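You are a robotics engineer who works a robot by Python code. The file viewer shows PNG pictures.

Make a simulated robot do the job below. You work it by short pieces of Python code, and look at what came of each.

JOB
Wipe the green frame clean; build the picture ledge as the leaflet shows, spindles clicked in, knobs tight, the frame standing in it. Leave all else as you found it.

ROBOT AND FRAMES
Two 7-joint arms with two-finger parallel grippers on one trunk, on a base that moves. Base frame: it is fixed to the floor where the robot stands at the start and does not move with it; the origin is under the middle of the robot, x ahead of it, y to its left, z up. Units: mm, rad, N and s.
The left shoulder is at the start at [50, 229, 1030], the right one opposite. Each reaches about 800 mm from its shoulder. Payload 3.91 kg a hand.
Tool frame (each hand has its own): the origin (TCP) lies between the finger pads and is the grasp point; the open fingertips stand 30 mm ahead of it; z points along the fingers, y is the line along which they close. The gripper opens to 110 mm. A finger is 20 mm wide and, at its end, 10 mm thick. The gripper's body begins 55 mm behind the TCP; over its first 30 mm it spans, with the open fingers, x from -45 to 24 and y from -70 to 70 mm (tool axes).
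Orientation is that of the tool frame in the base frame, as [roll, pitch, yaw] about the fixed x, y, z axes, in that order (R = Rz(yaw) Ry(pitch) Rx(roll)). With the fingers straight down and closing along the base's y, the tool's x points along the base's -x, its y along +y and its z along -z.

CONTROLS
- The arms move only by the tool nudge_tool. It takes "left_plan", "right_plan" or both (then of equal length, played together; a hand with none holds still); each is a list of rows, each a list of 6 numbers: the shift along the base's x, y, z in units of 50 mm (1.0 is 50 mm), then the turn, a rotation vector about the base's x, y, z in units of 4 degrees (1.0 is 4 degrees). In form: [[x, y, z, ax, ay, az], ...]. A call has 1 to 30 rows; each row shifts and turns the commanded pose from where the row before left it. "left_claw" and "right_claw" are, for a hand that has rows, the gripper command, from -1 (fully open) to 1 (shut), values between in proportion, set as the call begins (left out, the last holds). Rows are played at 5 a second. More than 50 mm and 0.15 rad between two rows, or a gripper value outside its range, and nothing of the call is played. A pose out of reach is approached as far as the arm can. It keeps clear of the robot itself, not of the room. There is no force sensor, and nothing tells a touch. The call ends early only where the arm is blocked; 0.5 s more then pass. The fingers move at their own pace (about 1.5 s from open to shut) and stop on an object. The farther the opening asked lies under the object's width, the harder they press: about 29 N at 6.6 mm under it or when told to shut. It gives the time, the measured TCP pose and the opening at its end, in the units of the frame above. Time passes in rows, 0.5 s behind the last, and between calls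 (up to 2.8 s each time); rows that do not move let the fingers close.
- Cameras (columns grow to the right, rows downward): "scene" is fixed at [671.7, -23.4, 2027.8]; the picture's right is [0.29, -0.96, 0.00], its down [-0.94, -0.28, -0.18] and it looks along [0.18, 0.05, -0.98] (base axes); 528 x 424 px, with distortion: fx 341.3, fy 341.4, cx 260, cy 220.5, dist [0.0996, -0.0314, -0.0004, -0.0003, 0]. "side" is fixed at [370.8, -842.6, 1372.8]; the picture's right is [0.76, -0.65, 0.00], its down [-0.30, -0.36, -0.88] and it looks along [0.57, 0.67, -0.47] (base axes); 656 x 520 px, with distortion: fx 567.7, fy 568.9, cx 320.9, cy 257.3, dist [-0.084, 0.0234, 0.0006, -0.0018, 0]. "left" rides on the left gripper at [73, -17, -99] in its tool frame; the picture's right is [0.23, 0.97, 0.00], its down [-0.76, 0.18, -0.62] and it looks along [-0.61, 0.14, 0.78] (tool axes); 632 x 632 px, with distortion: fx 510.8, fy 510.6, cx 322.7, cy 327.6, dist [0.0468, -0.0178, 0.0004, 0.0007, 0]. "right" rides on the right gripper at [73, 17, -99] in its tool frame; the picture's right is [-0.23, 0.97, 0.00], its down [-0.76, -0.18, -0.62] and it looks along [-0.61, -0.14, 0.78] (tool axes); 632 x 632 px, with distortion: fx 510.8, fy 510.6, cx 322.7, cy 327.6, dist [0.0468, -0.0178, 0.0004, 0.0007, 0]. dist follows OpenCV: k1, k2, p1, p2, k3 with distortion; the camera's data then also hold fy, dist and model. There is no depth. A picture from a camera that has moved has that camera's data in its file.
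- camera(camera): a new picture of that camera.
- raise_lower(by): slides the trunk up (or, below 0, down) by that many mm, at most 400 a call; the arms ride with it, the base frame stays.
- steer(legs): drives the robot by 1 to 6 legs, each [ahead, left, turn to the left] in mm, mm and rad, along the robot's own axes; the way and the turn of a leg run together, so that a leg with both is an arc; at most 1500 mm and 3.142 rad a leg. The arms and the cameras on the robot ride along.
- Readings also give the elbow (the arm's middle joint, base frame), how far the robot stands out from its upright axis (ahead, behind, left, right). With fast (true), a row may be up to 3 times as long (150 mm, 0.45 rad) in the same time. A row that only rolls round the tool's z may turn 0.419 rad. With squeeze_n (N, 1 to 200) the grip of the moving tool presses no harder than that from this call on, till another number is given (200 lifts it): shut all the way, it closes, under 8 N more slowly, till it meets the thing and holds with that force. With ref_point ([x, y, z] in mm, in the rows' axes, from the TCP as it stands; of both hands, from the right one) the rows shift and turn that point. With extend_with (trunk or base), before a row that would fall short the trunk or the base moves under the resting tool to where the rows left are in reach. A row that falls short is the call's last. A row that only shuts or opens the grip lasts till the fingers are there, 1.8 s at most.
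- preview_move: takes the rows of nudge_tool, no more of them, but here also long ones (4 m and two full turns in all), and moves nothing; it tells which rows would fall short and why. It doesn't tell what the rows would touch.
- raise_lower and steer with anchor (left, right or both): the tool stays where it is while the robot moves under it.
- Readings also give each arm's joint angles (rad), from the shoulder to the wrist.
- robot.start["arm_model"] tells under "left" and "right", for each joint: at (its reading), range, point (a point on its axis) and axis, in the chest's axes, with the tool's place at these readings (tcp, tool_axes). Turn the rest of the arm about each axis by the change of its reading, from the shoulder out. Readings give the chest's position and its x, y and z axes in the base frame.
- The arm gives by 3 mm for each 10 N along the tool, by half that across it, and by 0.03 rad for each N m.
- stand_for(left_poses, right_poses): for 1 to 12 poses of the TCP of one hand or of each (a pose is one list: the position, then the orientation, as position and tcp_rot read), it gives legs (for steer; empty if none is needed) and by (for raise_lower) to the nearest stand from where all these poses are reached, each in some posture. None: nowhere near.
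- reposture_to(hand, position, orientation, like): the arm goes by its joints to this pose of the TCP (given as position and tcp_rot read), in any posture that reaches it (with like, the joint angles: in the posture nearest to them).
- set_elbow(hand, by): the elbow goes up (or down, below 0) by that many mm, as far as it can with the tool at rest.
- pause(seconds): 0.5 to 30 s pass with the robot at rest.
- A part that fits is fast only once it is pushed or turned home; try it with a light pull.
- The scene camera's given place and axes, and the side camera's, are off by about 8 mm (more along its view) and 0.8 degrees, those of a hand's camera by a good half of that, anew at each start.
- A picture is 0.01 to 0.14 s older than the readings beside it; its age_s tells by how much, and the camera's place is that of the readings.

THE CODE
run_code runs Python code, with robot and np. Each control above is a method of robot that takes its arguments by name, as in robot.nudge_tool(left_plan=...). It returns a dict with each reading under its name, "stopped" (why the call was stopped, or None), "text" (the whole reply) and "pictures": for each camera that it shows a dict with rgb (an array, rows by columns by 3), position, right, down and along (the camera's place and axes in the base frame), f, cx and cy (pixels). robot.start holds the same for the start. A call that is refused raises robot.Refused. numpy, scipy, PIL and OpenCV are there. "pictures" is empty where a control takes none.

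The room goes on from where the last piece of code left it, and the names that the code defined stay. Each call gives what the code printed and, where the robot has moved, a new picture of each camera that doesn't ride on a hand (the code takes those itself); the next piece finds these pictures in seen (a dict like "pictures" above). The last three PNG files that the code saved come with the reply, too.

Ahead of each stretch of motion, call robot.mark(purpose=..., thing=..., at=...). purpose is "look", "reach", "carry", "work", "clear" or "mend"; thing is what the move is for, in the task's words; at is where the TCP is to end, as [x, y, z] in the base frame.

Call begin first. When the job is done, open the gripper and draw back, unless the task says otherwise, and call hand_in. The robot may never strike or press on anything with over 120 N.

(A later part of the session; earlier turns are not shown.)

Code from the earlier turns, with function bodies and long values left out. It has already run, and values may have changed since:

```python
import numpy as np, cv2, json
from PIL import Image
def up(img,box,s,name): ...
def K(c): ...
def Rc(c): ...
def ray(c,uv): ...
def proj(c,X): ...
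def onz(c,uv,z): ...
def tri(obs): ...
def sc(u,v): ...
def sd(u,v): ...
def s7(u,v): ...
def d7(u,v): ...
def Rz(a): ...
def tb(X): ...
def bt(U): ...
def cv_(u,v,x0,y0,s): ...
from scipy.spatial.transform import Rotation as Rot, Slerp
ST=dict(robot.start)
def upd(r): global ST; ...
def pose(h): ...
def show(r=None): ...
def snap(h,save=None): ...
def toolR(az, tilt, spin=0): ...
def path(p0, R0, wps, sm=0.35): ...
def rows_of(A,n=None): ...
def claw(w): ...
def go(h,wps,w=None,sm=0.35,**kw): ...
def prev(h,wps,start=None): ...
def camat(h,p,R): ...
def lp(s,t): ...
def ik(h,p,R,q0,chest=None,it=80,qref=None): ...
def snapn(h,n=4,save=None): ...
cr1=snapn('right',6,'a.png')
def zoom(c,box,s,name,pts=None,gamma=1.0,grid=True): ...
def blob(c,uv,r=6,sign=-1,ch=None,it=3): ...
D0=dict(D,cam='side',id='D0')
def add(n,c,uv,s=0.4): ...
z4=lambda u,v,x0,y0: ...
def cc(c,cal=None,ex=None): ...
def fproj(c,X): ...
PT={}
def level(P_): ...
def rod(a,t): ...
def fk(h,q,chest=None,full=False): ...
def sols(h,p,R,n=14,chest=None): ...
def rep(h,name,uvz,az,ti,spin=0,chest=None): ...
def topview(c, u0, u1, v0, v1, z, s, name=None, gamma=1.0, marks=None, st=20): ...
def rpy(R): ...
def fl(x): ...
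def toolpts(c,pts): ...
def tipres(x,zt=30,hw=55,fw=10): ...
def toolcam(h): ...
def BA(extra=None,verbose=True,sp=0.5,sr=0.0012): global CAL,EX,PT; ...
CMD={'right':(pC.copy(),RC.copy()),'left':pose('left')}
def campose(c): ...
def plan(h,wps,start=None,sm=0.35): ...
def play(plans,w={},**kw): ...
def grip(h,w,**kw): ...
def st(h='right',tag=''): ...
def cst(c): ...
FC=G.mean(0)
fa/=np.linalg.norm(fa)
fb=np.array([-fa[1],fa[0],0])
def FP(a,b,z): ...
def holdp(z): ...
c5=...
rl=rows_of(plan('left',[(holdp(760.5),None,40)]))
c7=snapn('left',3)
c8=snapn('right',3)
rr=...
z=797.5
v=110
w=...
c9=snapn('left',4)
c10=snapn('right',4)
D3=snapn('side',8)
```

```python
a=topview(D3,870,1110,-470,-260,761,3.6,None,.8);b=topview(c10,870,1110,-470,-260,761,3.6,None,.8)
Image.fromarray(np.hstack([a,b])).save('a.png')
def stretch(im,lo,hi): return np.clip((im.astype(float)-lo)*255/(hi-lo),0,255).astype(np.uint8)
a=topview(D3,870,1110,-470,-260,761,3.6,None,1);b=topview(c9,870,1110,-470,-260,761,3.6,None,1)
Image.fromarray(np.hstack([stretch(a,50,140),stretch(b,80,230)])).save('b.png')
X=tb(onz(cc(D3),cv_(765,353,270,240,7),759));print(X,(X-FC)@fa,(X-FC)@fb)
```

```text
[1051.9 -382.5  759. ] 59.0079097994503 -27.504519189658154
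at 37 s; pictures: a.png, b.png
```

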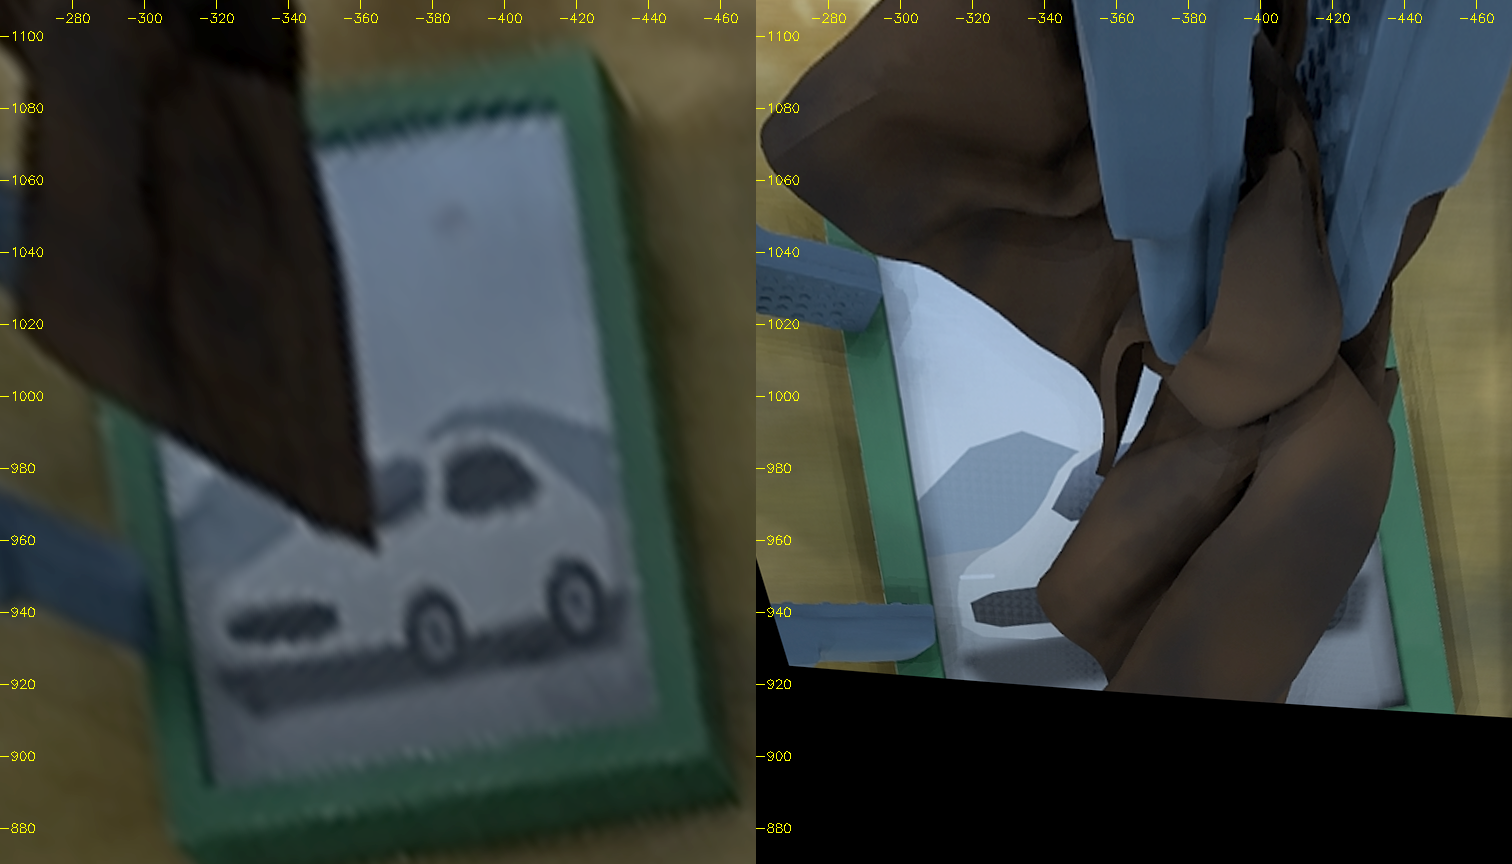

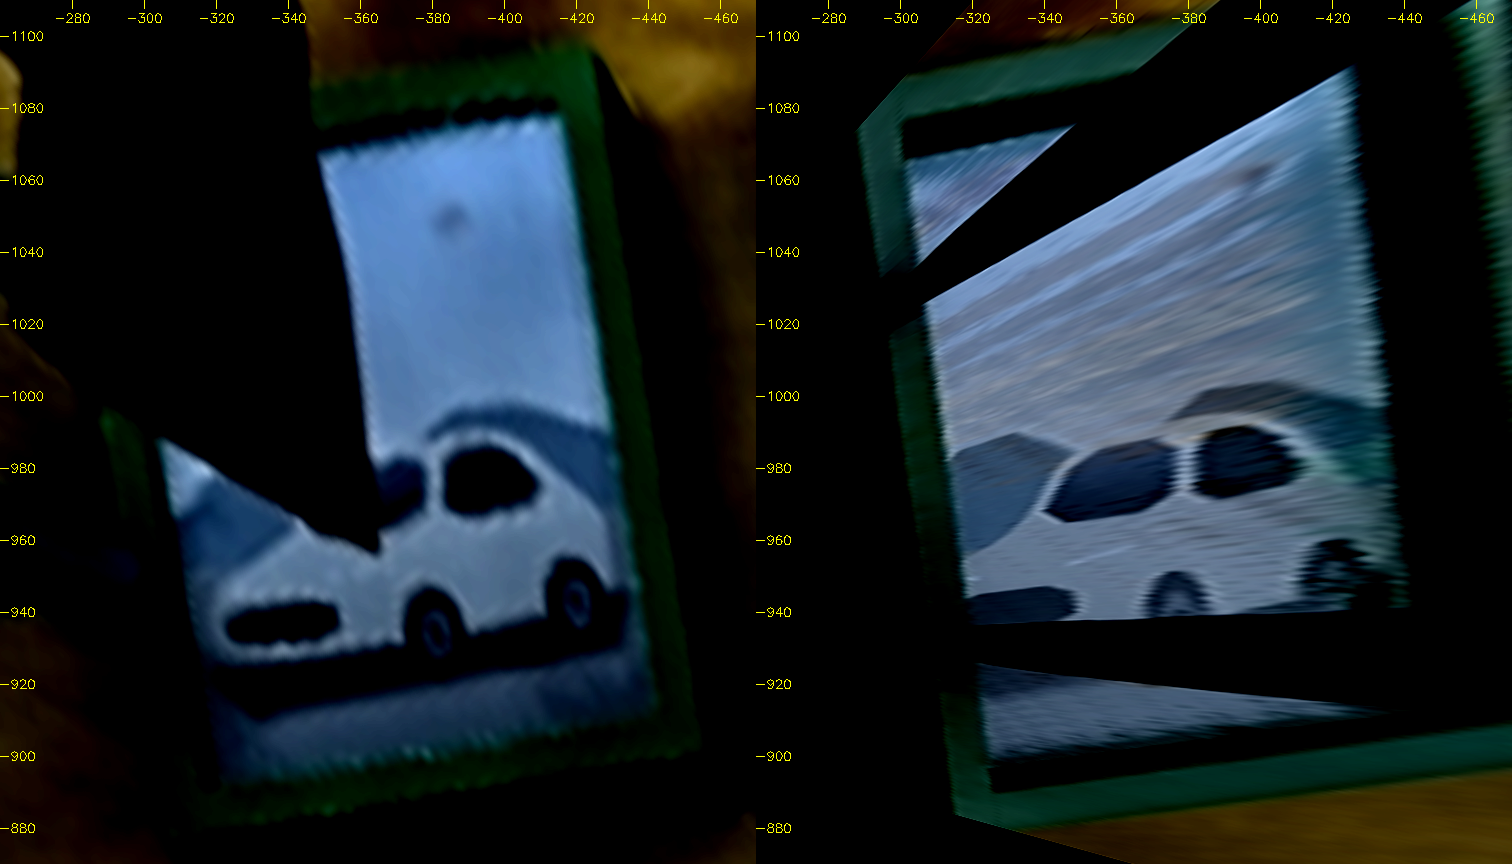

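```python
robot.mark(purpose='work',thing='green frame (last spot on the glass)',at=fl(FP(58,-30,797.5)))
w=[(FP(25,-32,830),None,170),(FP(35,-34,z),None,70),(FP(76,-34,z),None,100),(FP(74,-46,z),None,100),(FP(38,-44,z),None,100),(FP(40,-22,z),None,100),(FP(75,-20,z),None,100),(FP(70,-48,z),None,100),(FP(64,0,z),None,100),(FP(54,-46,z),None,100)]
go('right',w,sm=.2);st()
go('right',[(FP(54,-46,830),None,120),(FP(70,-10,915),None,160)]);st()
c9=snapn('left',6);c10=snapn('right',4);D3=snapn('side',10);S3=snapn('scene',8)
a=topview(D3,870,1110,-470,-260,761,3.6,None,1);b=topview(c9,870,1110,-470,-260,761,3.6,None,1)
Image.fromarray(np.hstack([stretch(a,40,150),stretch(b,60,230)])).save('b.png')
Image.fromarray(c10['rgb']).save('a.png')
```

```text
t 41.1 right cmd [1049.9  -401.56  797.5 ] read-cmd [-0.16  2.14  3.3 ] rot [ 5.6 -6.2 -1.1] w 9.1 q [ 1.18  1.25 -1.54  2.    1.31 -1.3   0.62] chest z 1116.4
 t 42.7 right cmd [1059.96 -363.47  915.  ] read-cmd [-1.03 -0.06  0.5 ] rot [ 0.7 -0.9 -4.1] w 9.1 q [ 1.41  1.2  -1.42  2.08  1.52 -1.6   0.73] chest z 1116.0
at 44 s; pictures: scene, side, b.png, a.png
```

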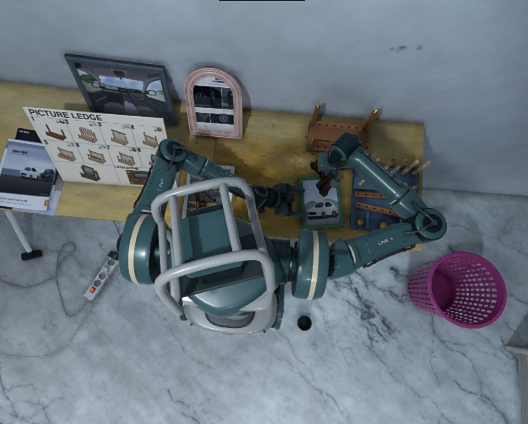

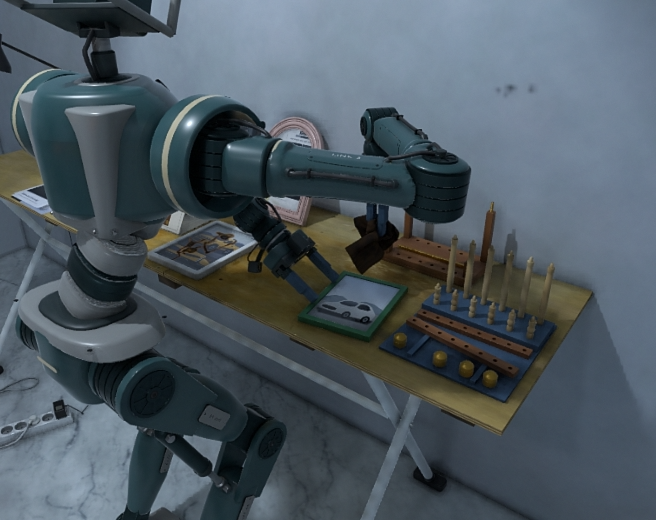

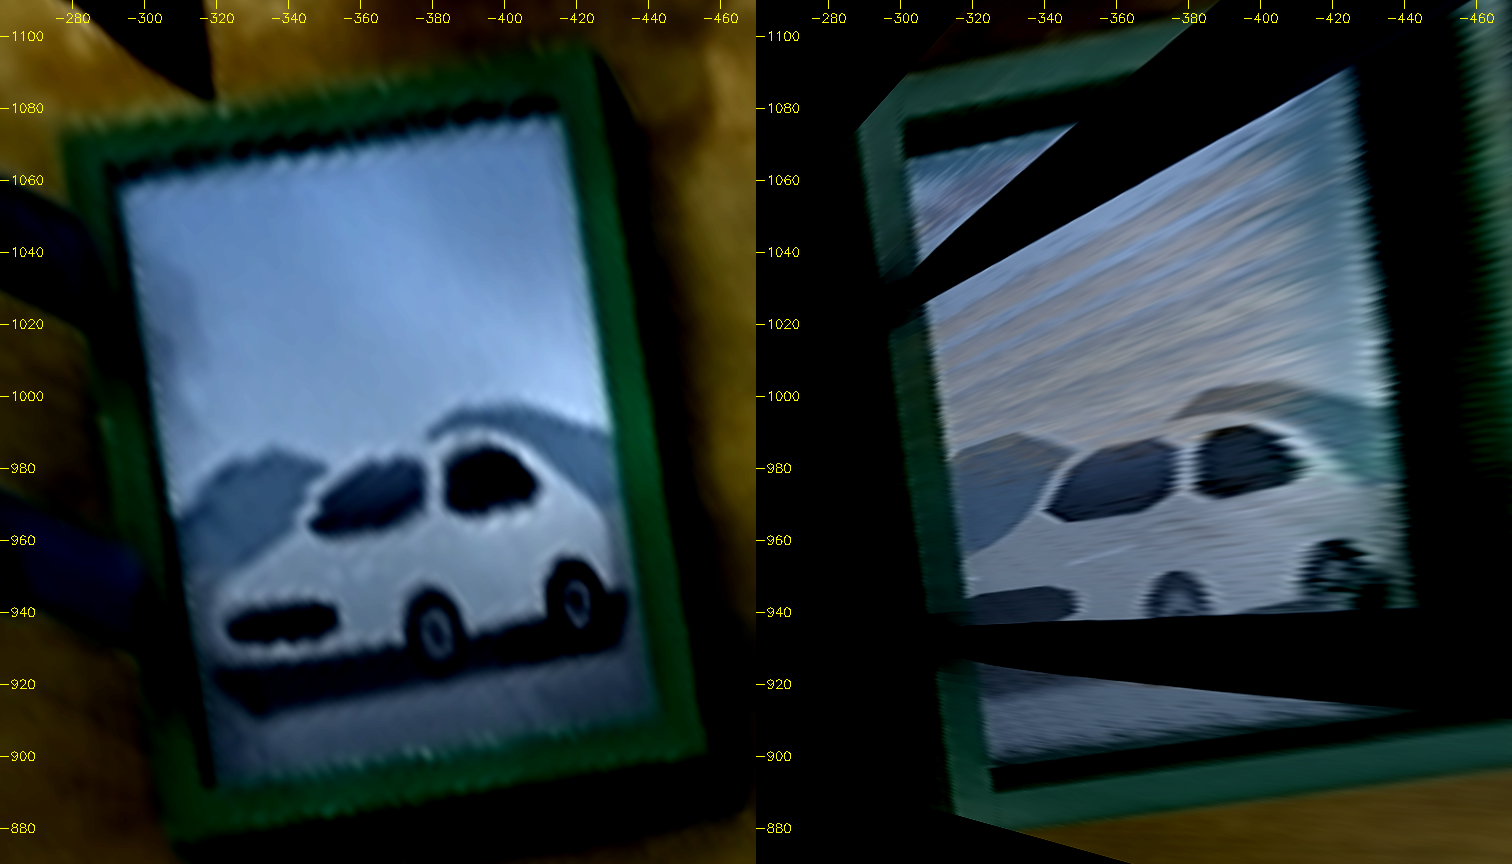

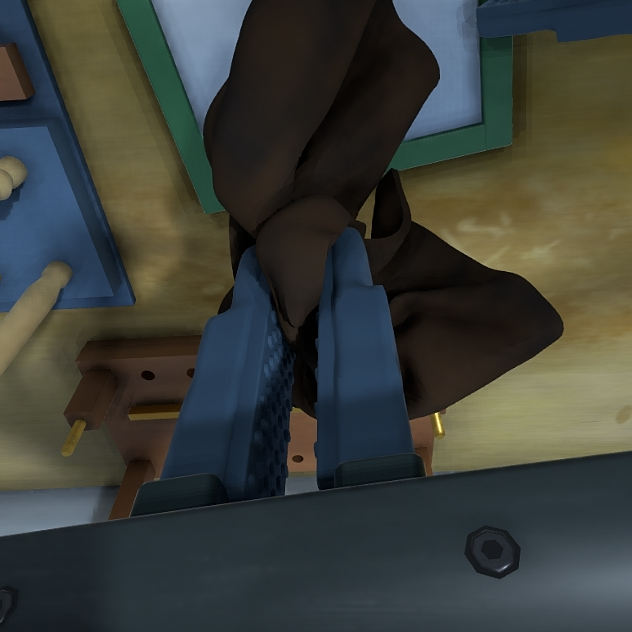

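```python
def trace(h,A,step=40,extra=None):
    q=ST[h+'_joint angles']
    for x in list(A[::step])+[A[-1]]:
        R=Rot.from_quat(x[3:]).as_matrix()
        q,e,a_=ik(h,x[:3],R,q);pts=fk(h,q,None,True)[2];print(tb(x[:3]).round(),q,round(e,1),'elb',tb(pts[3]).round(),'wr',tb(pts[5]).round(),'cam',tb(x[:3]+R@[95,0,-108]).round())
def zr(n): return [[0.]*6]*n
def both(rl,rr):
    n=max(len(rl),len(rr));return rl+zr(n-len(rl)),rr+zr(n-len(rr))
RH2=toolR(-72,53)
A=plan('left',[(bt([985,-245,845]),None,130),(bt([1165,-140,900]),RH2,200)]);trace('left',A)
B=plan('right',[(bt([985,-270,890]),None,170),(bt([970,-172,845]),None,170),(bt([970,-167,791]),None,70)])
rl,rr=both(rows_of(A),zr(5)+rows_of(B));print(len(rl))
txt=robot.preview_move(left_plan=rl,right_plan=rr)['text'];print(txt)
if txt.startswith('every'):
    robot.mark(purpose='carry',thing='cloth (back to its place)',at=fl(bt([970,-167,791])))
    play({'left':rl,'right':rr},{'left':24});st('left');st()
```

```text
[ 975. -277.  787.] [ 1.28  0.01 -2.03  1.75  0.29 -0.49  1.12] 0.0 elb [1019.  141. 1018.] wr [ 951. -127.  901.] cam [ 952. -135.  776.]
[ 979. -263.  812.] [ 1.36  0.05 -2.02  1.84  0.34 -0.5   1.13] 0.0 elb [1026.  156. 1042.] wr [ 955. -113.  927.] cam [ 957. -121.  802.]
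[1004. -234.  850.] [ 1.5   0.15 -2.02  1.93  0.43 -0.46  1.13] 0.1 elb [1033.  185. 1085.] wr [977. -85. 965.] cam [979. -93. 839.]
[1070. -195.  871.] [ 1.65  0.25 -2.09  1.87  0.55 -0.28  1.09] 0.0 elb [1029.  216. 1129.] wr [1035.  -48.  985.] cam [1037.  -56.  860.]
[1137. -157.  891.] [ 1.81  0.28 -2.23  1.76  0.68 -0.07  1.08] 0.0 elb [1022.  227. 1175.] wr [1093.  -11. 1006.] cam [1096.  -19.  880.]
[1165. -140.  900.] [ 1.87  0.27 -2.31  1.69  0.72  0.03  1.1 ] 0.0 elb [1018.  224. 1194.] wr [1118.    4. 1014.] cam [1121.   -4.  889.]
18
every row is in reach
 t 47.6 left cmd [1165. -140.  900.] read-cmd [-0.07 -0.11  0.2 ] rot [ 4.1  3.6 -0.4] w 23.7 q [ 1.88  0.27 -2.31  1.69  0.72  0.03  1.1 ] chest z 1117.6
 t 47.6 right cmd [ 970. -167.  791.] read-cmd [-1.19  0.18  1.8 ] rot [ 1.9 -1.7 -2.1] w 9.1 q [ 1.15  0.62 -1.66  2.2   1.1  -1.51  1.45] chest z 1117.6
at 48 s; pictures: scene, side
```

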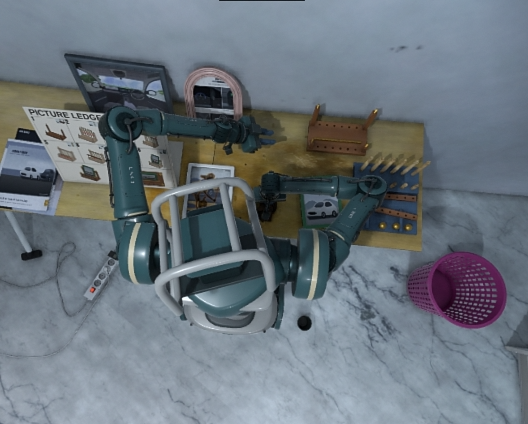

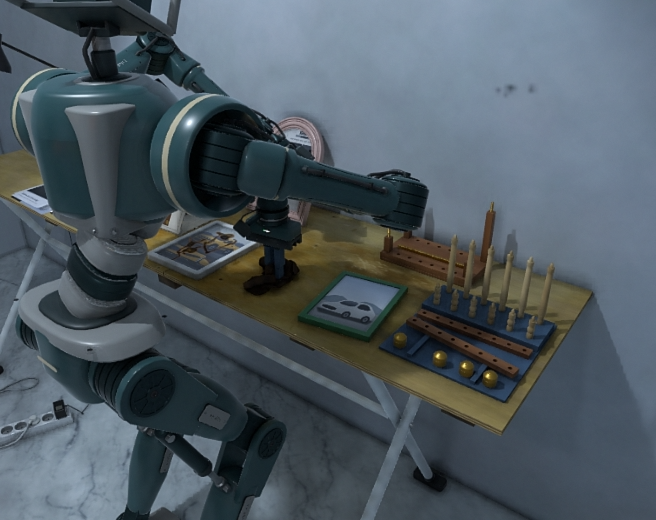

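```python
robot.mark(purpose='clear',thing='cloth',at=fl(bt([970,-170,860])))
play({'right':[[0,0,.04,0,0,0],[0,0,.06,0,0,0],[0,0,.1,0,0,0]]+rows_of(path(bt([970,-167,801]),CMD['right'][1],[(bt([970,-170,860]),None,100)]))},{'right':50});st()
ca=snapn('right',2)
robot.mark(purpose='reach',thing='picture ledge',at=fl(bt([1235,-410,830])))
go('right',[(bt([975,-260,910]),None,200),(bt([975,-345,935]),toolR(0,0),200)],w=100);st()
c11=snapn('right',8);cst(c11)
Image.fromarray(np.hstack([ca['rgb'],c11['rgb']])).save('a.png')
a=topview(c11,870,1110,-470,-260,759,4.5,None,.9);Image.fromarray(a).save('b.png')
```

```text
t 49.5 right cmd [ 970. -170.  860.] read-cmd [ 0.62  0.05 -0.2 ] rot [ 2.9 -1.6 -4.1] w 50.4 q [ 1.26  0.64 -1.53  2.29  1.29 -1.62  1.49] chest z 1117.5
 t 51.3 right cmd [ 975. -345.  935.] read-cmd [-1.07  1.05 -1.9 ] rot [1.6 1.  5. ] w 100.2 q [ 1.38  1.33 -1.34  2.41  1.57 -1.64  1.07] chest z 1117.7
   view 25 cam-cmd [ 0.07  0.63 -1.84] rot [-2.5  2.6  3.5]
at 51 s; pictures: scene, side, a.png, b.png
```

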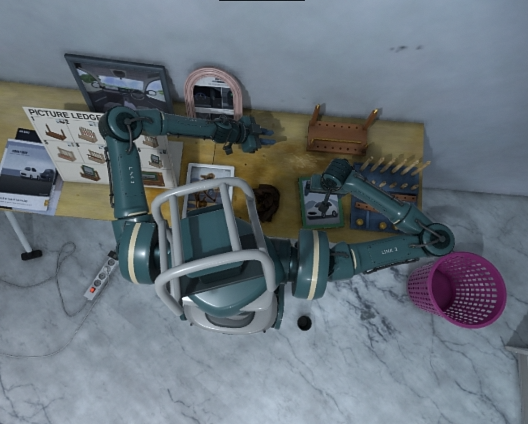

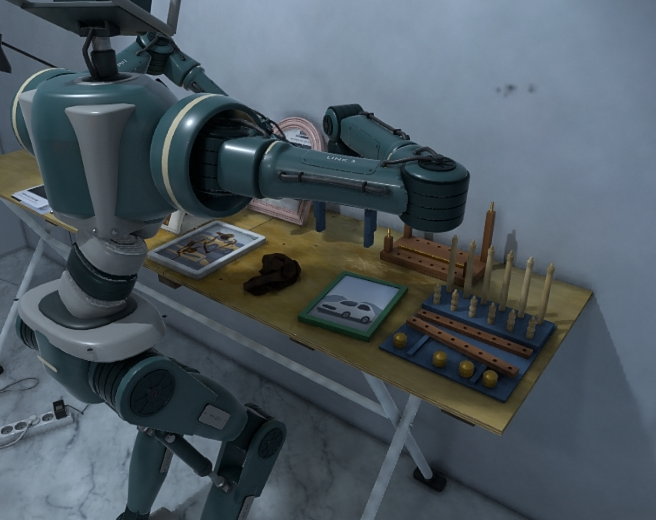

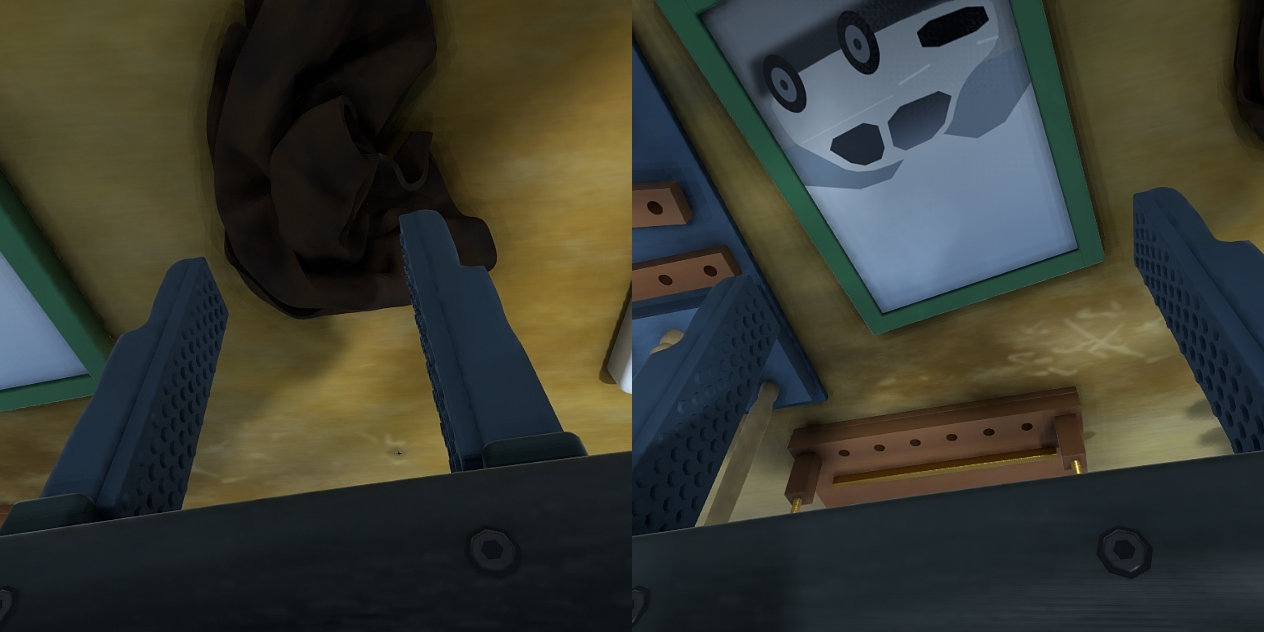

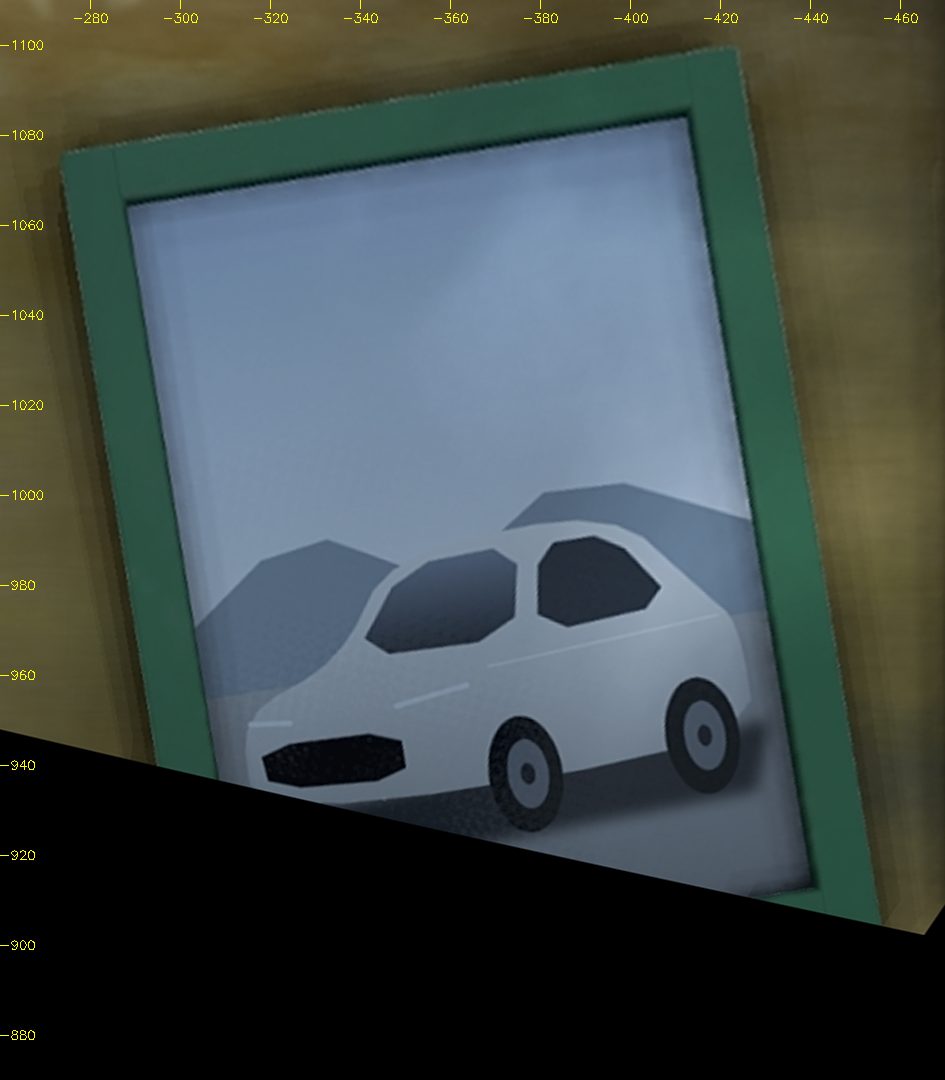

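```python
def addp(c,names,r,s=.3,sign=-1,tol=6,off=(0,0)):
    out=[]
    for n in names:
        uv=fproj(cc(c),PT[n])[0]+off
        if not(8<uv[0]<624 and 8<uv[1]<624): continue
        b_=blob(c,uv,r,sign)
        if b_ is None or np.hypot(*(b_-uv))>tol: print('skip',n,uv,b_);continue
        add(n,c,b_,s);out.append((n,(b_-uv).round(1).tolist()))
    print(c['id'],out)
Fn=[f'F{i}' for i in range(6)];Bn=[f'B{i}' for i in range(6)]
addp(c11,Fn,8);addp(ca,['scC'],4)
cL2=snapn('left',5);cst(cL2)
go('right',[(bt([1170,-405,925]),None,200),(bt([1205,-410,880]),None,130)],w=80);st()
c12=snapn('right',6);cst(c12)
Image.fromarray(np.hstack([zoom(cL2,(0,0,632,632),1.2,None,fproj(cc(cL2),np.array([PT[n] for n in Fn+Bn])),.8,False),zoom(c12,(0,0,632,632),1.2,None,fproj(cc(c12),np.array([PT[n] for n in Fn+Bn])),.8,False)])).save('a.png')
```

```text
25 [('F0', [1.0, -0.3]), ('F1', [0.8, -0.2]), ('F2', [0.9, -0.2]), ('F3', [0.8, -0.3]), ('F4', [0.8, -0.2]), ('F5', [0.6, -0.2])]
24 [('scC', [-1.0, 2.6])]
   view 26 cam-cmd [-2.46 -0.45 -2.18] rot [ 4.   2.6 -0. ]
 t 54.3 right cmd [1205. -410.  880.] read-cmd [ 0.64 -0.01  1.2 ] rot [1.6 1.  5. ] w 80.1 q [ 1.39  0.89 -1.43  1.38  1.46 -1.55  0.47] chest z 1116.2
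   view 27 cam-cmd [ 0.8  -1.18  0.21] rot [-3.2  0.6  3.4]
at 54 s; pictures: scene, side, a.png
```

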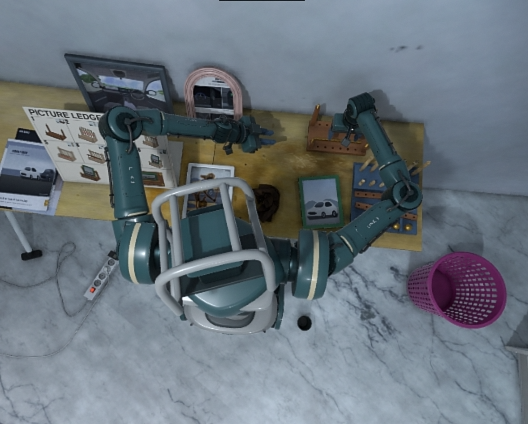

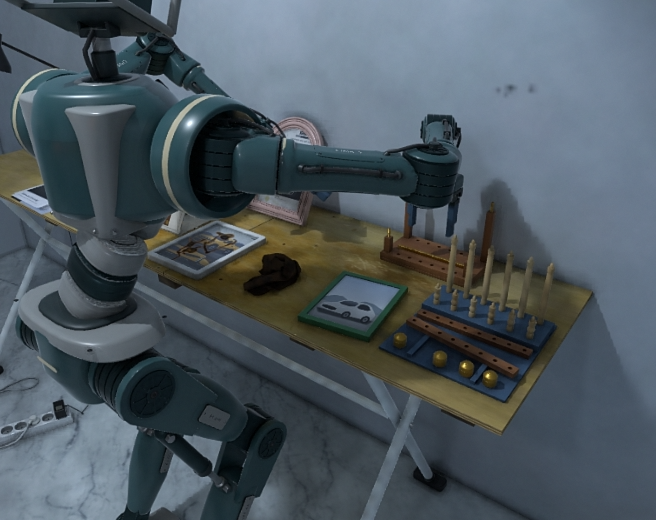

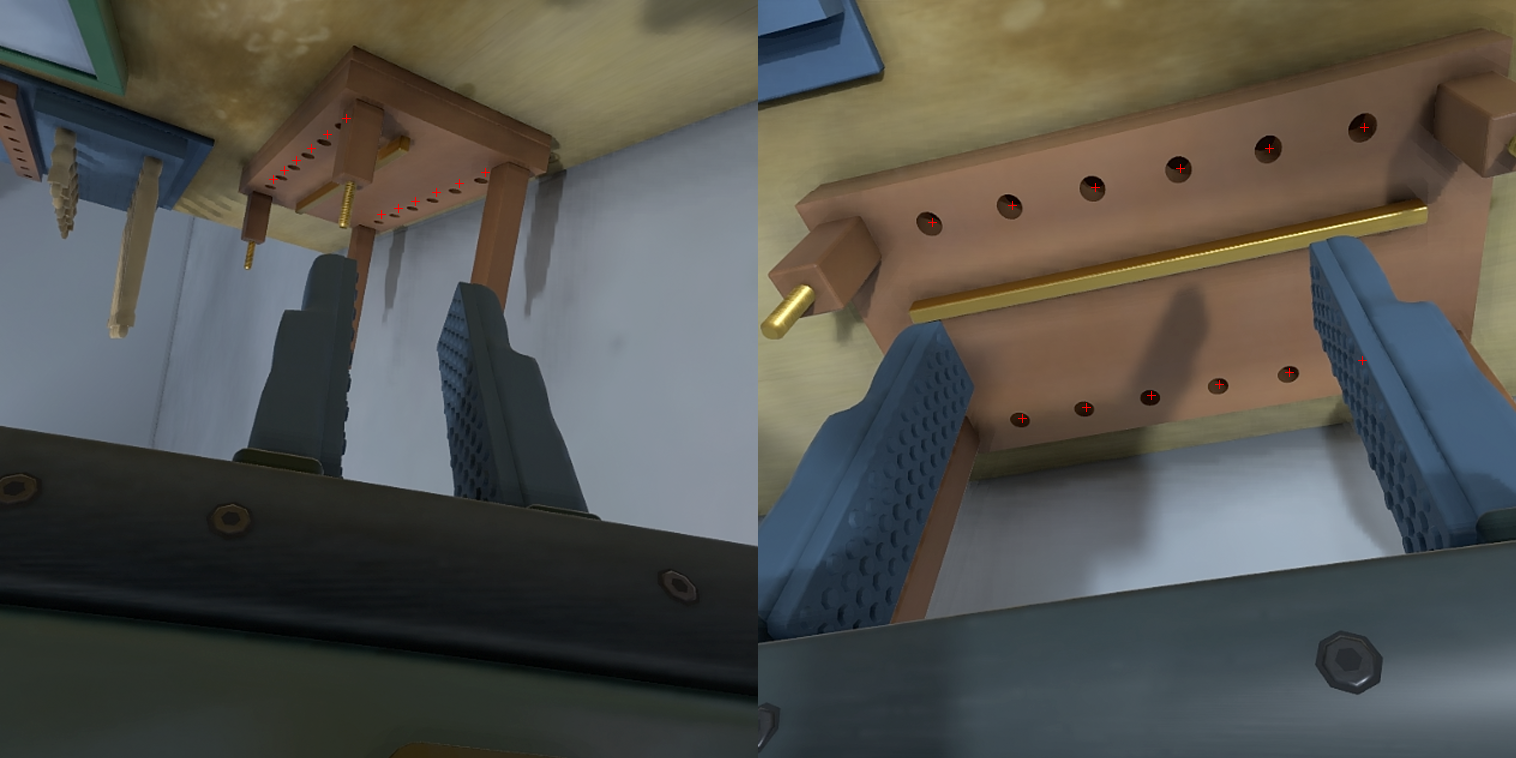

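```python
addp(c12,Fn,13,.3);addp(c12,Bn[1:],11,.3)
addp(cL2,Fn[1:],6,.5,off=(-3,6));addp(cL2,Bn,6,.5,off=(-3,6))
add('gFL',c5,(38,105.8),2);add('gBL',c5,(611,235),2)
sdv=BA(level,sp=.7,sr=.002)
for n in ['scA','scB','gFL']+Fn+Bn: print(n,tb(PT[n]),sdv[n])
zoom(c12,(0,140,200,320),6,'a.png',gamma=.8)
zoom(c12,(440,10,632,200),6,'b.png',gamma=.8)
zoom(cL2,(180,20,480,260),4.5,'c.png',gamma=.8)
```

```text
27 [('F0', [-1.0, 0.5]), ('F1', [-1.2, 0.6]), ('F2', [-1.4, 0.5]), ('F3', [-2.1, 0.7]), ('F4', [-2.3, 1.0]), ('F5', [-2.5, 0.8])]
27 [('B1', [-0.9, 1.4]), ('B2', [-0.9, 1.3]), ('B3', [-1.3, 1.7]), ('B4', [-1.6, 1.8]), ('B5', [-1.8, 1.8])]
26 [('F1', [0.4, 0.7]), ('F2', [0.2, 0.4]), ('F3', [0.5, 0.4]), ('F4', [0.6, 0.2]), ('F5', [-1.1, 3.1])]
26 [('B0', [-1.0, 0.7]), ('B1', [-0.7, 0.4]), ('B2', [-0.3, 0.3]), ('B3', [-0.1, 0.3]), ('B4', [-0.4, 0.1]), ('B5', [-0.1, 0.3])]
scene [ 0.11  0.58 16.71] [-3.74 -5.06  1.31] +- [4.54 5.04 3.53 3.85 3.38 2.62]
side [-2.6  -1.   -6.57] [  3.98  -1.8  -10.21] +- [3.67 3.53 2.76 2.77 2.9  2.11]
left [-3.13  1.71 -5.13] [-8.16 -2.74 -5.55] +- [0.61 0.54 0.47 3.21 3.28 2.29]
right [ 3.18 -4.94 10.86] [-4.44 -0.71  3.09] +- [0.38 0.35 0.39 2.14 2.12 1.83]
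 tips left [ 0.21 -0.62 -0.08  0.61  0.55 -0.79 -1.12  2.1 ]
 tips right [-0.19 -0.5   1.86  1.59 -0.3  -0.64 -0.73 -0.46]
 view 4 17 rms 0.18 [ 0.37  0.05 -1.01 -0.49 -1.48  0.12] []
 view 3 20 rms 0.29 [ 0.02  0.36  0.26  1.17  0.1  -0.77] []
 view S0 19 rms 0.18  []
 view 6 16 rms 0.26  []
 view 5 6 rms 0.20  []
 view D0 7 rms 0.15  []
 view 7 4 rms 0.05 [-0.56  0.12  0.2   0.34  1.62  0.47] []
 view 25 6 rms 0.06 [-0.26  0.35 -0.03  1.09  0.74 -0.46] []
 view 24 1 rms 0.03 [ 0.1  -0.34  0.06 -0.9  -0.24  0.19] []
 view 27 11 rms 0.06 [ 0.27 -0.14 -0.26 -1.35 -0.27 -0.51] []
 view 26 11 rms 0.66 [-0.29  0.   -0.1  -1.06 -0.09 -0.2 ] [('F5', [1.2, -2.7])]
 view 10 2 rms 0.89 [ 0.48 -0.75  0.05 -0.83 -0.73  0.1 ] []
scA [900.84 -67.86 748.31] [0.7  0.76 1.08]
scB [1113.41  -67.37  748.25] [0.86 0.71 1.02]
gFL [ 892.12 -316.12  761.96] [0.6  0.73 0.76]
F0 [1202.75 -338.5   767.81] [0.7  0.58 0.68]
F1 [1202.56 -367.09  767.8 ] [0.71 0.59 0.68]
F2 [1202.32 -395.59  767.83] [0.72 0.61 0.69]
F3 [1202.14 -424.17  767.8 ] [0.75 0.65 0.69]
F4 [1201.92 -452.8   767.8 ] [0.77 0.69 0.7 ]
F5 [1201.66 -481.36  767.91] [0.8  0.75 0.7 ]
B0 [1292.34 -339.08  767.85] [0.91 0.68 0.69]
B1 [1292.17 -367.84  767.81] [0.9  0.69 0.69]
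B2 [1291.93 -396.36  767.81] [0.92 0.71 0.7 ]
B3 [1291.71 -424.88  767.82] [0.96 0.74 0.7 ]
B4 [1291.55 -453.36  767.82] [0.99 0.78 0.7 ]
B5 [1291.37 -481.91  767.83] [1.03 0.84 0.71]
at 54 s; pictures: a.png, b.png, c.png
```

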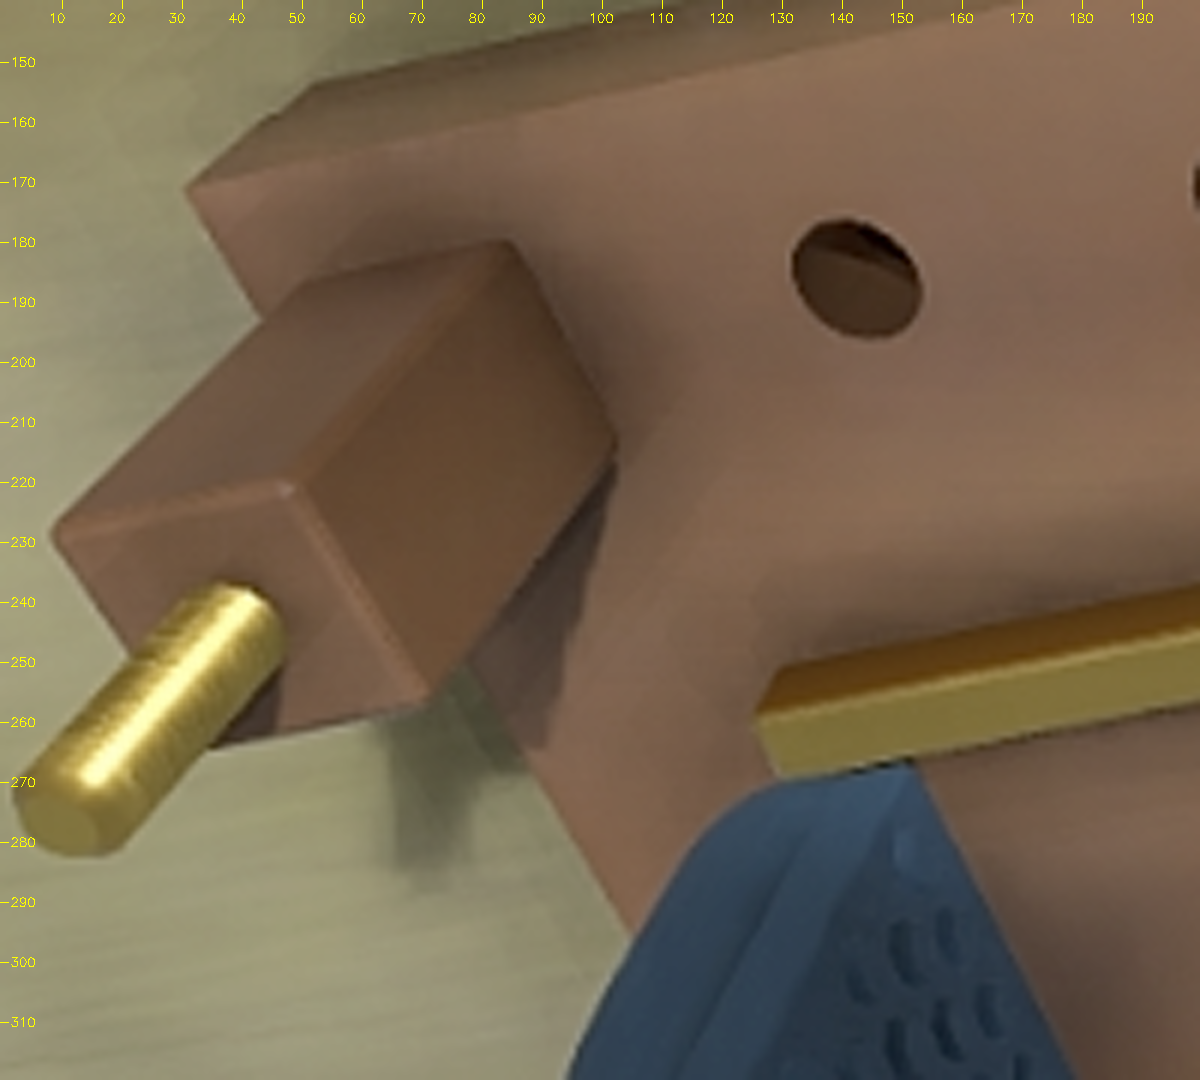

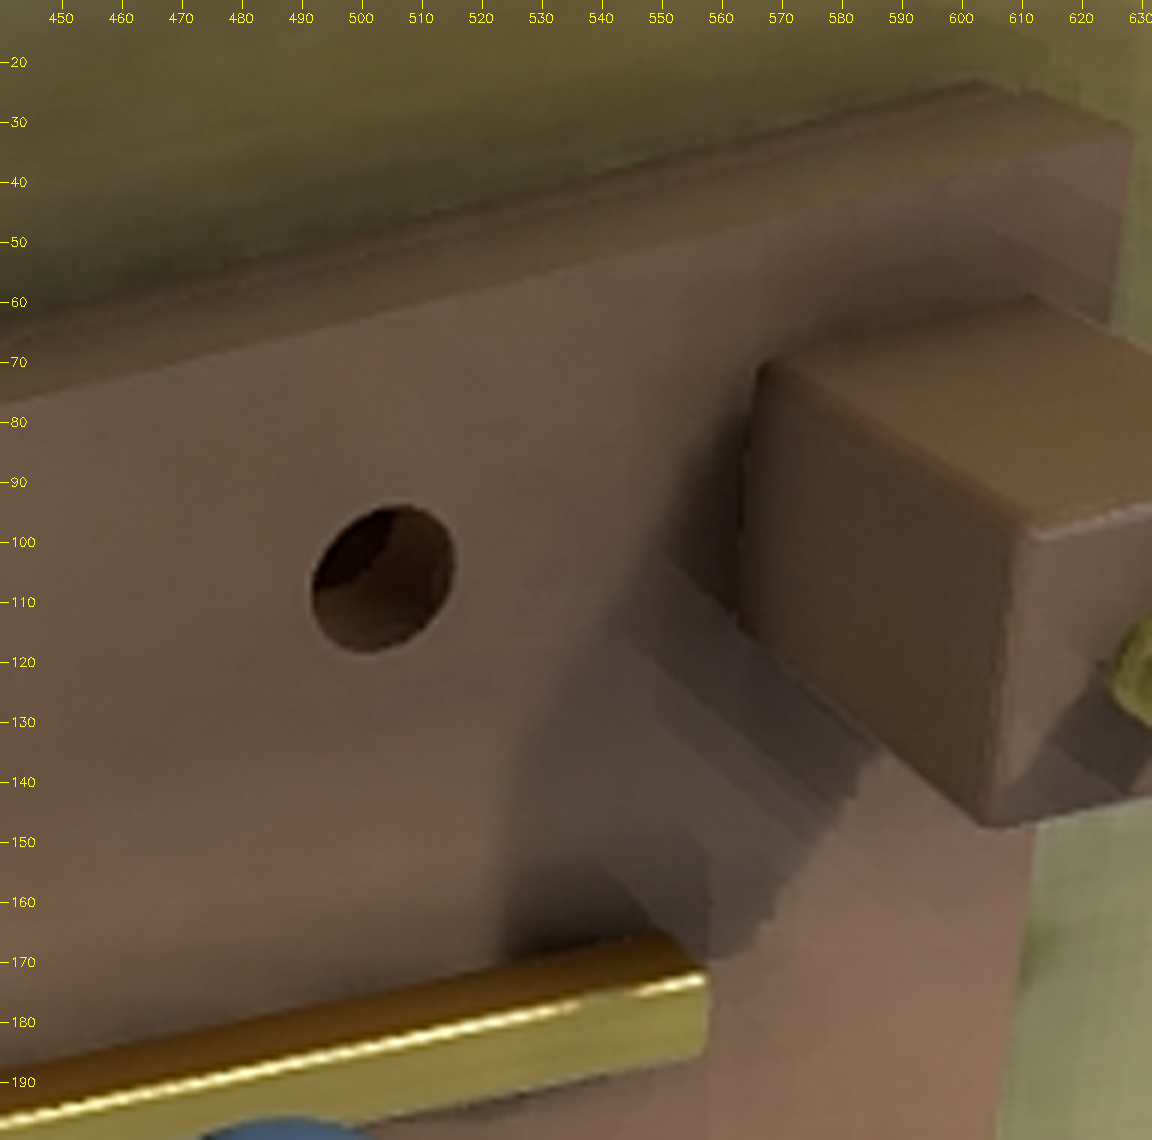

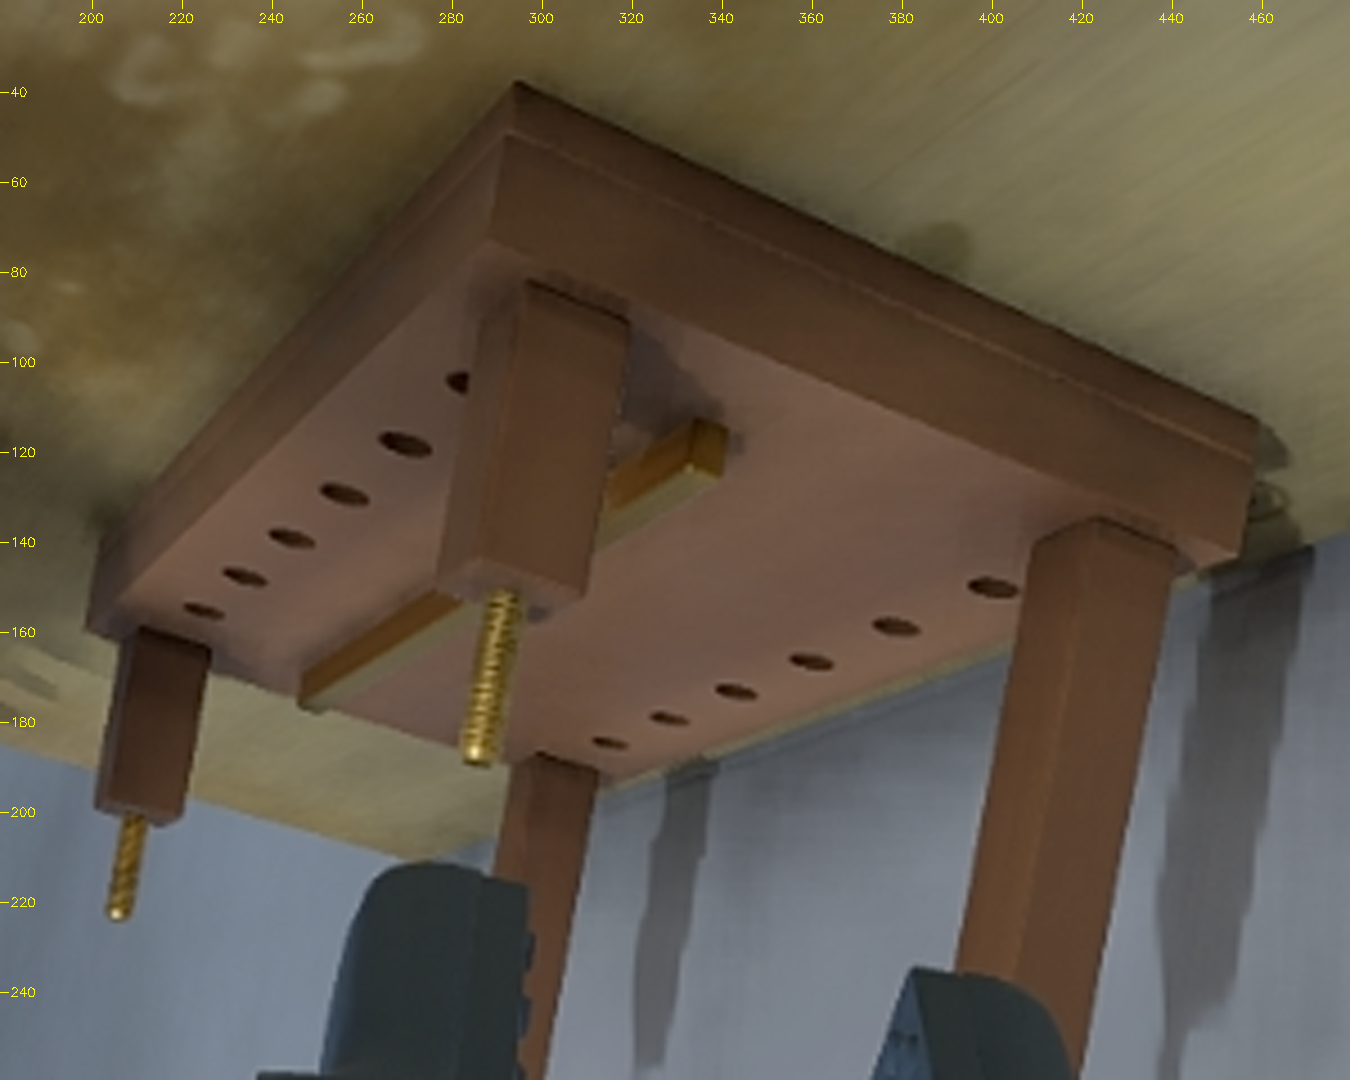

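```python
def cx(c): return cc(c,None,EX.get(c['id']))
ZD=767.8
A_=lambda u,v:cv_(u,v,0,140,6);B_=lambda u,v:cv_(u,v,440,10,6);C_=lambda u,v:cv_(u,v,180,20,4.5)
k=cx(c12);kl=cx(cL2)
for n,uv in [('deck FR',A_(183,190)),('deck FL',B_(1133,130)),('postFR fr',A_(310,283)),('postFR fl',A_(507,238)),('postFR bl',A_(621,447)),('postFL fr',B_(762,360)),('postFL fl',B_(1033,293)),('postFL br',B_(740,625)),('strip R front',A_(780,668)),('strip L front',B_(668,931))]:
    print(n,tb(onz(k,uv,ZD)))
def onvert(c,uv,X):
    o,d=ray(c,uv);t=((X[:2]-o[:2])@d[:2])/(d[:2]@d[:2]);return o+t*d
X=onz(k,A_(780,668),ZD);t=onvert(k,A_(754,715),X);print('strip top',tb(t),tb(onz(k,A_(780,778),t[2])))
X=onz(k,B_(668,931),ZD);t=onvert(k,B_(708,975),X);print('strip top',tb(t),tb(onz(k,B_(710,1055),t[2])))
X=onz(k,A_(507,238),ZD);t=onvert(k,A_(288,483),X);print('post top',tb(t))
print('strip tri',*[tb(x) if i==0 else x for i,x in enumerate(tri([(k,B_(708,975)),(kl,C_(690,468))]))])
print('studFR tip',*[tb(x) if i==0 else x for i,x in enumerate(tri([(k,A_(62,825)),(kl,C_(119,919))]))])
print('studFR foot',*[tb(x) if i==0 else x for i,x in enumerate(tri([(k,A_(232,630)),(kl,C_(133,815))]))])
for n,uv in [('deck FL',C_(490,238)),('deck BL',C_(1237,555)),('deck FR',C_(85,630))]: print(n,tb(onz(kl,uv,ZD)))
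print('hole',[tb(onz(k,A_(*p),ZD)) for p in[(792,265),(922,295),(845,219),(870,339)]])
print('tray corner',tb(onz(k,(105,63),751)), tb(onz(cx(cr1),z4(168,677,60,70),751)))
for n,a,b in [('studBL',(314,441),(526,88)),('studBR',(84,474),(850,168))]:
    X,e=tri([(cx(cr1),a),(cc(D0),sd(*b))]);print(n,tb(X),e)
```

```text
deck FR [1186.65 -521.78  767.8 ]
deck FL [1188.23 -298.08  767.8 ]
postFR fr [1194.18 -517.2   767.8 ]
postFR fl [1194.11 -502.77  767.8 ]
postFR bl [1209.56 -502.74  767.8 ]
postFL fr [1195.56 -317.16  767.8 ]
postFL fl [1195.53 -302.4   767.8 ]
postFL br [1210.61 -317.35  767.8 ]
strip R front [1228.2  -499.94  767.8 ]
strip L front [1229.41 -320.56  767.8 ]
strip top [1228.28 -499.87  774.44] [1233.58 -500.45  774.44]
strip top [1229.44 -320.6   775.26] [1234.98 -320.15  775.26]
post top [1194.45 -502.6   803.28]
strip tri [1229.54 -320.56  775.24] [0.07863573302857484, 0.07863573302883453]
studFR tip [1202.15 -510.26  825.52] [0.023344835586310297, 0.02334483558594802]
studFR foot [1201.73 -510.57  803.94] [0.3667627463776173, 0.36676274637736817]
deck FL [1188.4 -297.4  767.8]
deck BL [1307.82 -299.48  767.8 ]
deck FR [1186.96 -518.97  767.8 ]
hole [array([1199.87, -485.14,  767.8 ]), array([1203.7 , -477.54,  767.8 ]), array([1197.68, -480.27,  767.8 ]), array([1205.86, -482.34,  767.8 ])]
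tray corner [1159.39 -481.29  751.  ] [1157.76 -480.65  751.  ]
studBL [1294.14 -310.44  909.09] [0.004883465566725316, 0.004883465566659824]
studBR [1292.   -509.54  909.08] [0.7643636742760809, 0.7643636742762492]
at 54 s; pictures: none, as the robot has not moved
```

```python
print('table back edge',tb(onz(k,((1100-758)/1.2,458/1.2),748)),tb(onz(k,((1300-758)/1.2,428/1.2),748)))
robot.mark(purpose='work',thing='picture ledge (draw it clear of the wall)',at=fl(bt([1220.5,-410,800.5])))
go('right',[(bt([1249,-410,835]),None,130),(bt([1249,-410,800.5]),None,70)]);st()
go('right',[(bt([1220.5,-410,800.5]),None,35)]);st()
c13=snapn('right',4);cL3=snapn('left',4);cst(c13)
Image.fromarray(np.hstack([cL3['rgb'],c13['rgb']])).save('a.png')
```

```text
table back edge [1339.52 -460.66  748.  ] [1341.23 -362.6   748.  ]
 t 56.2 right cmd [1249.  -410.   800.5] read-cmd [-0.98 -1.04  0.2 ] rot [1.6 1.  5. ] w 80.1 q [ 1.27  0.7  -1.44  1.02  1.41 -1.4   0.32] chest z 1116.2
 t 57.6 right cmd [1220.5 -410.   800.5] read-cmd [ 1.83 -0.82  1.1 ] rot [-1.6 -5.   4. ] w 80.1 q [ 1.25  0.8  -1.46  1.21  1.4  -1.38  0.41] chest z 1119.1
   view 28 cam-cmd [ 1.98 -1.14  0.53] rot [-3.4 -3.6  4.2]
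at 58 s; pictures: scene, side, a.png
```

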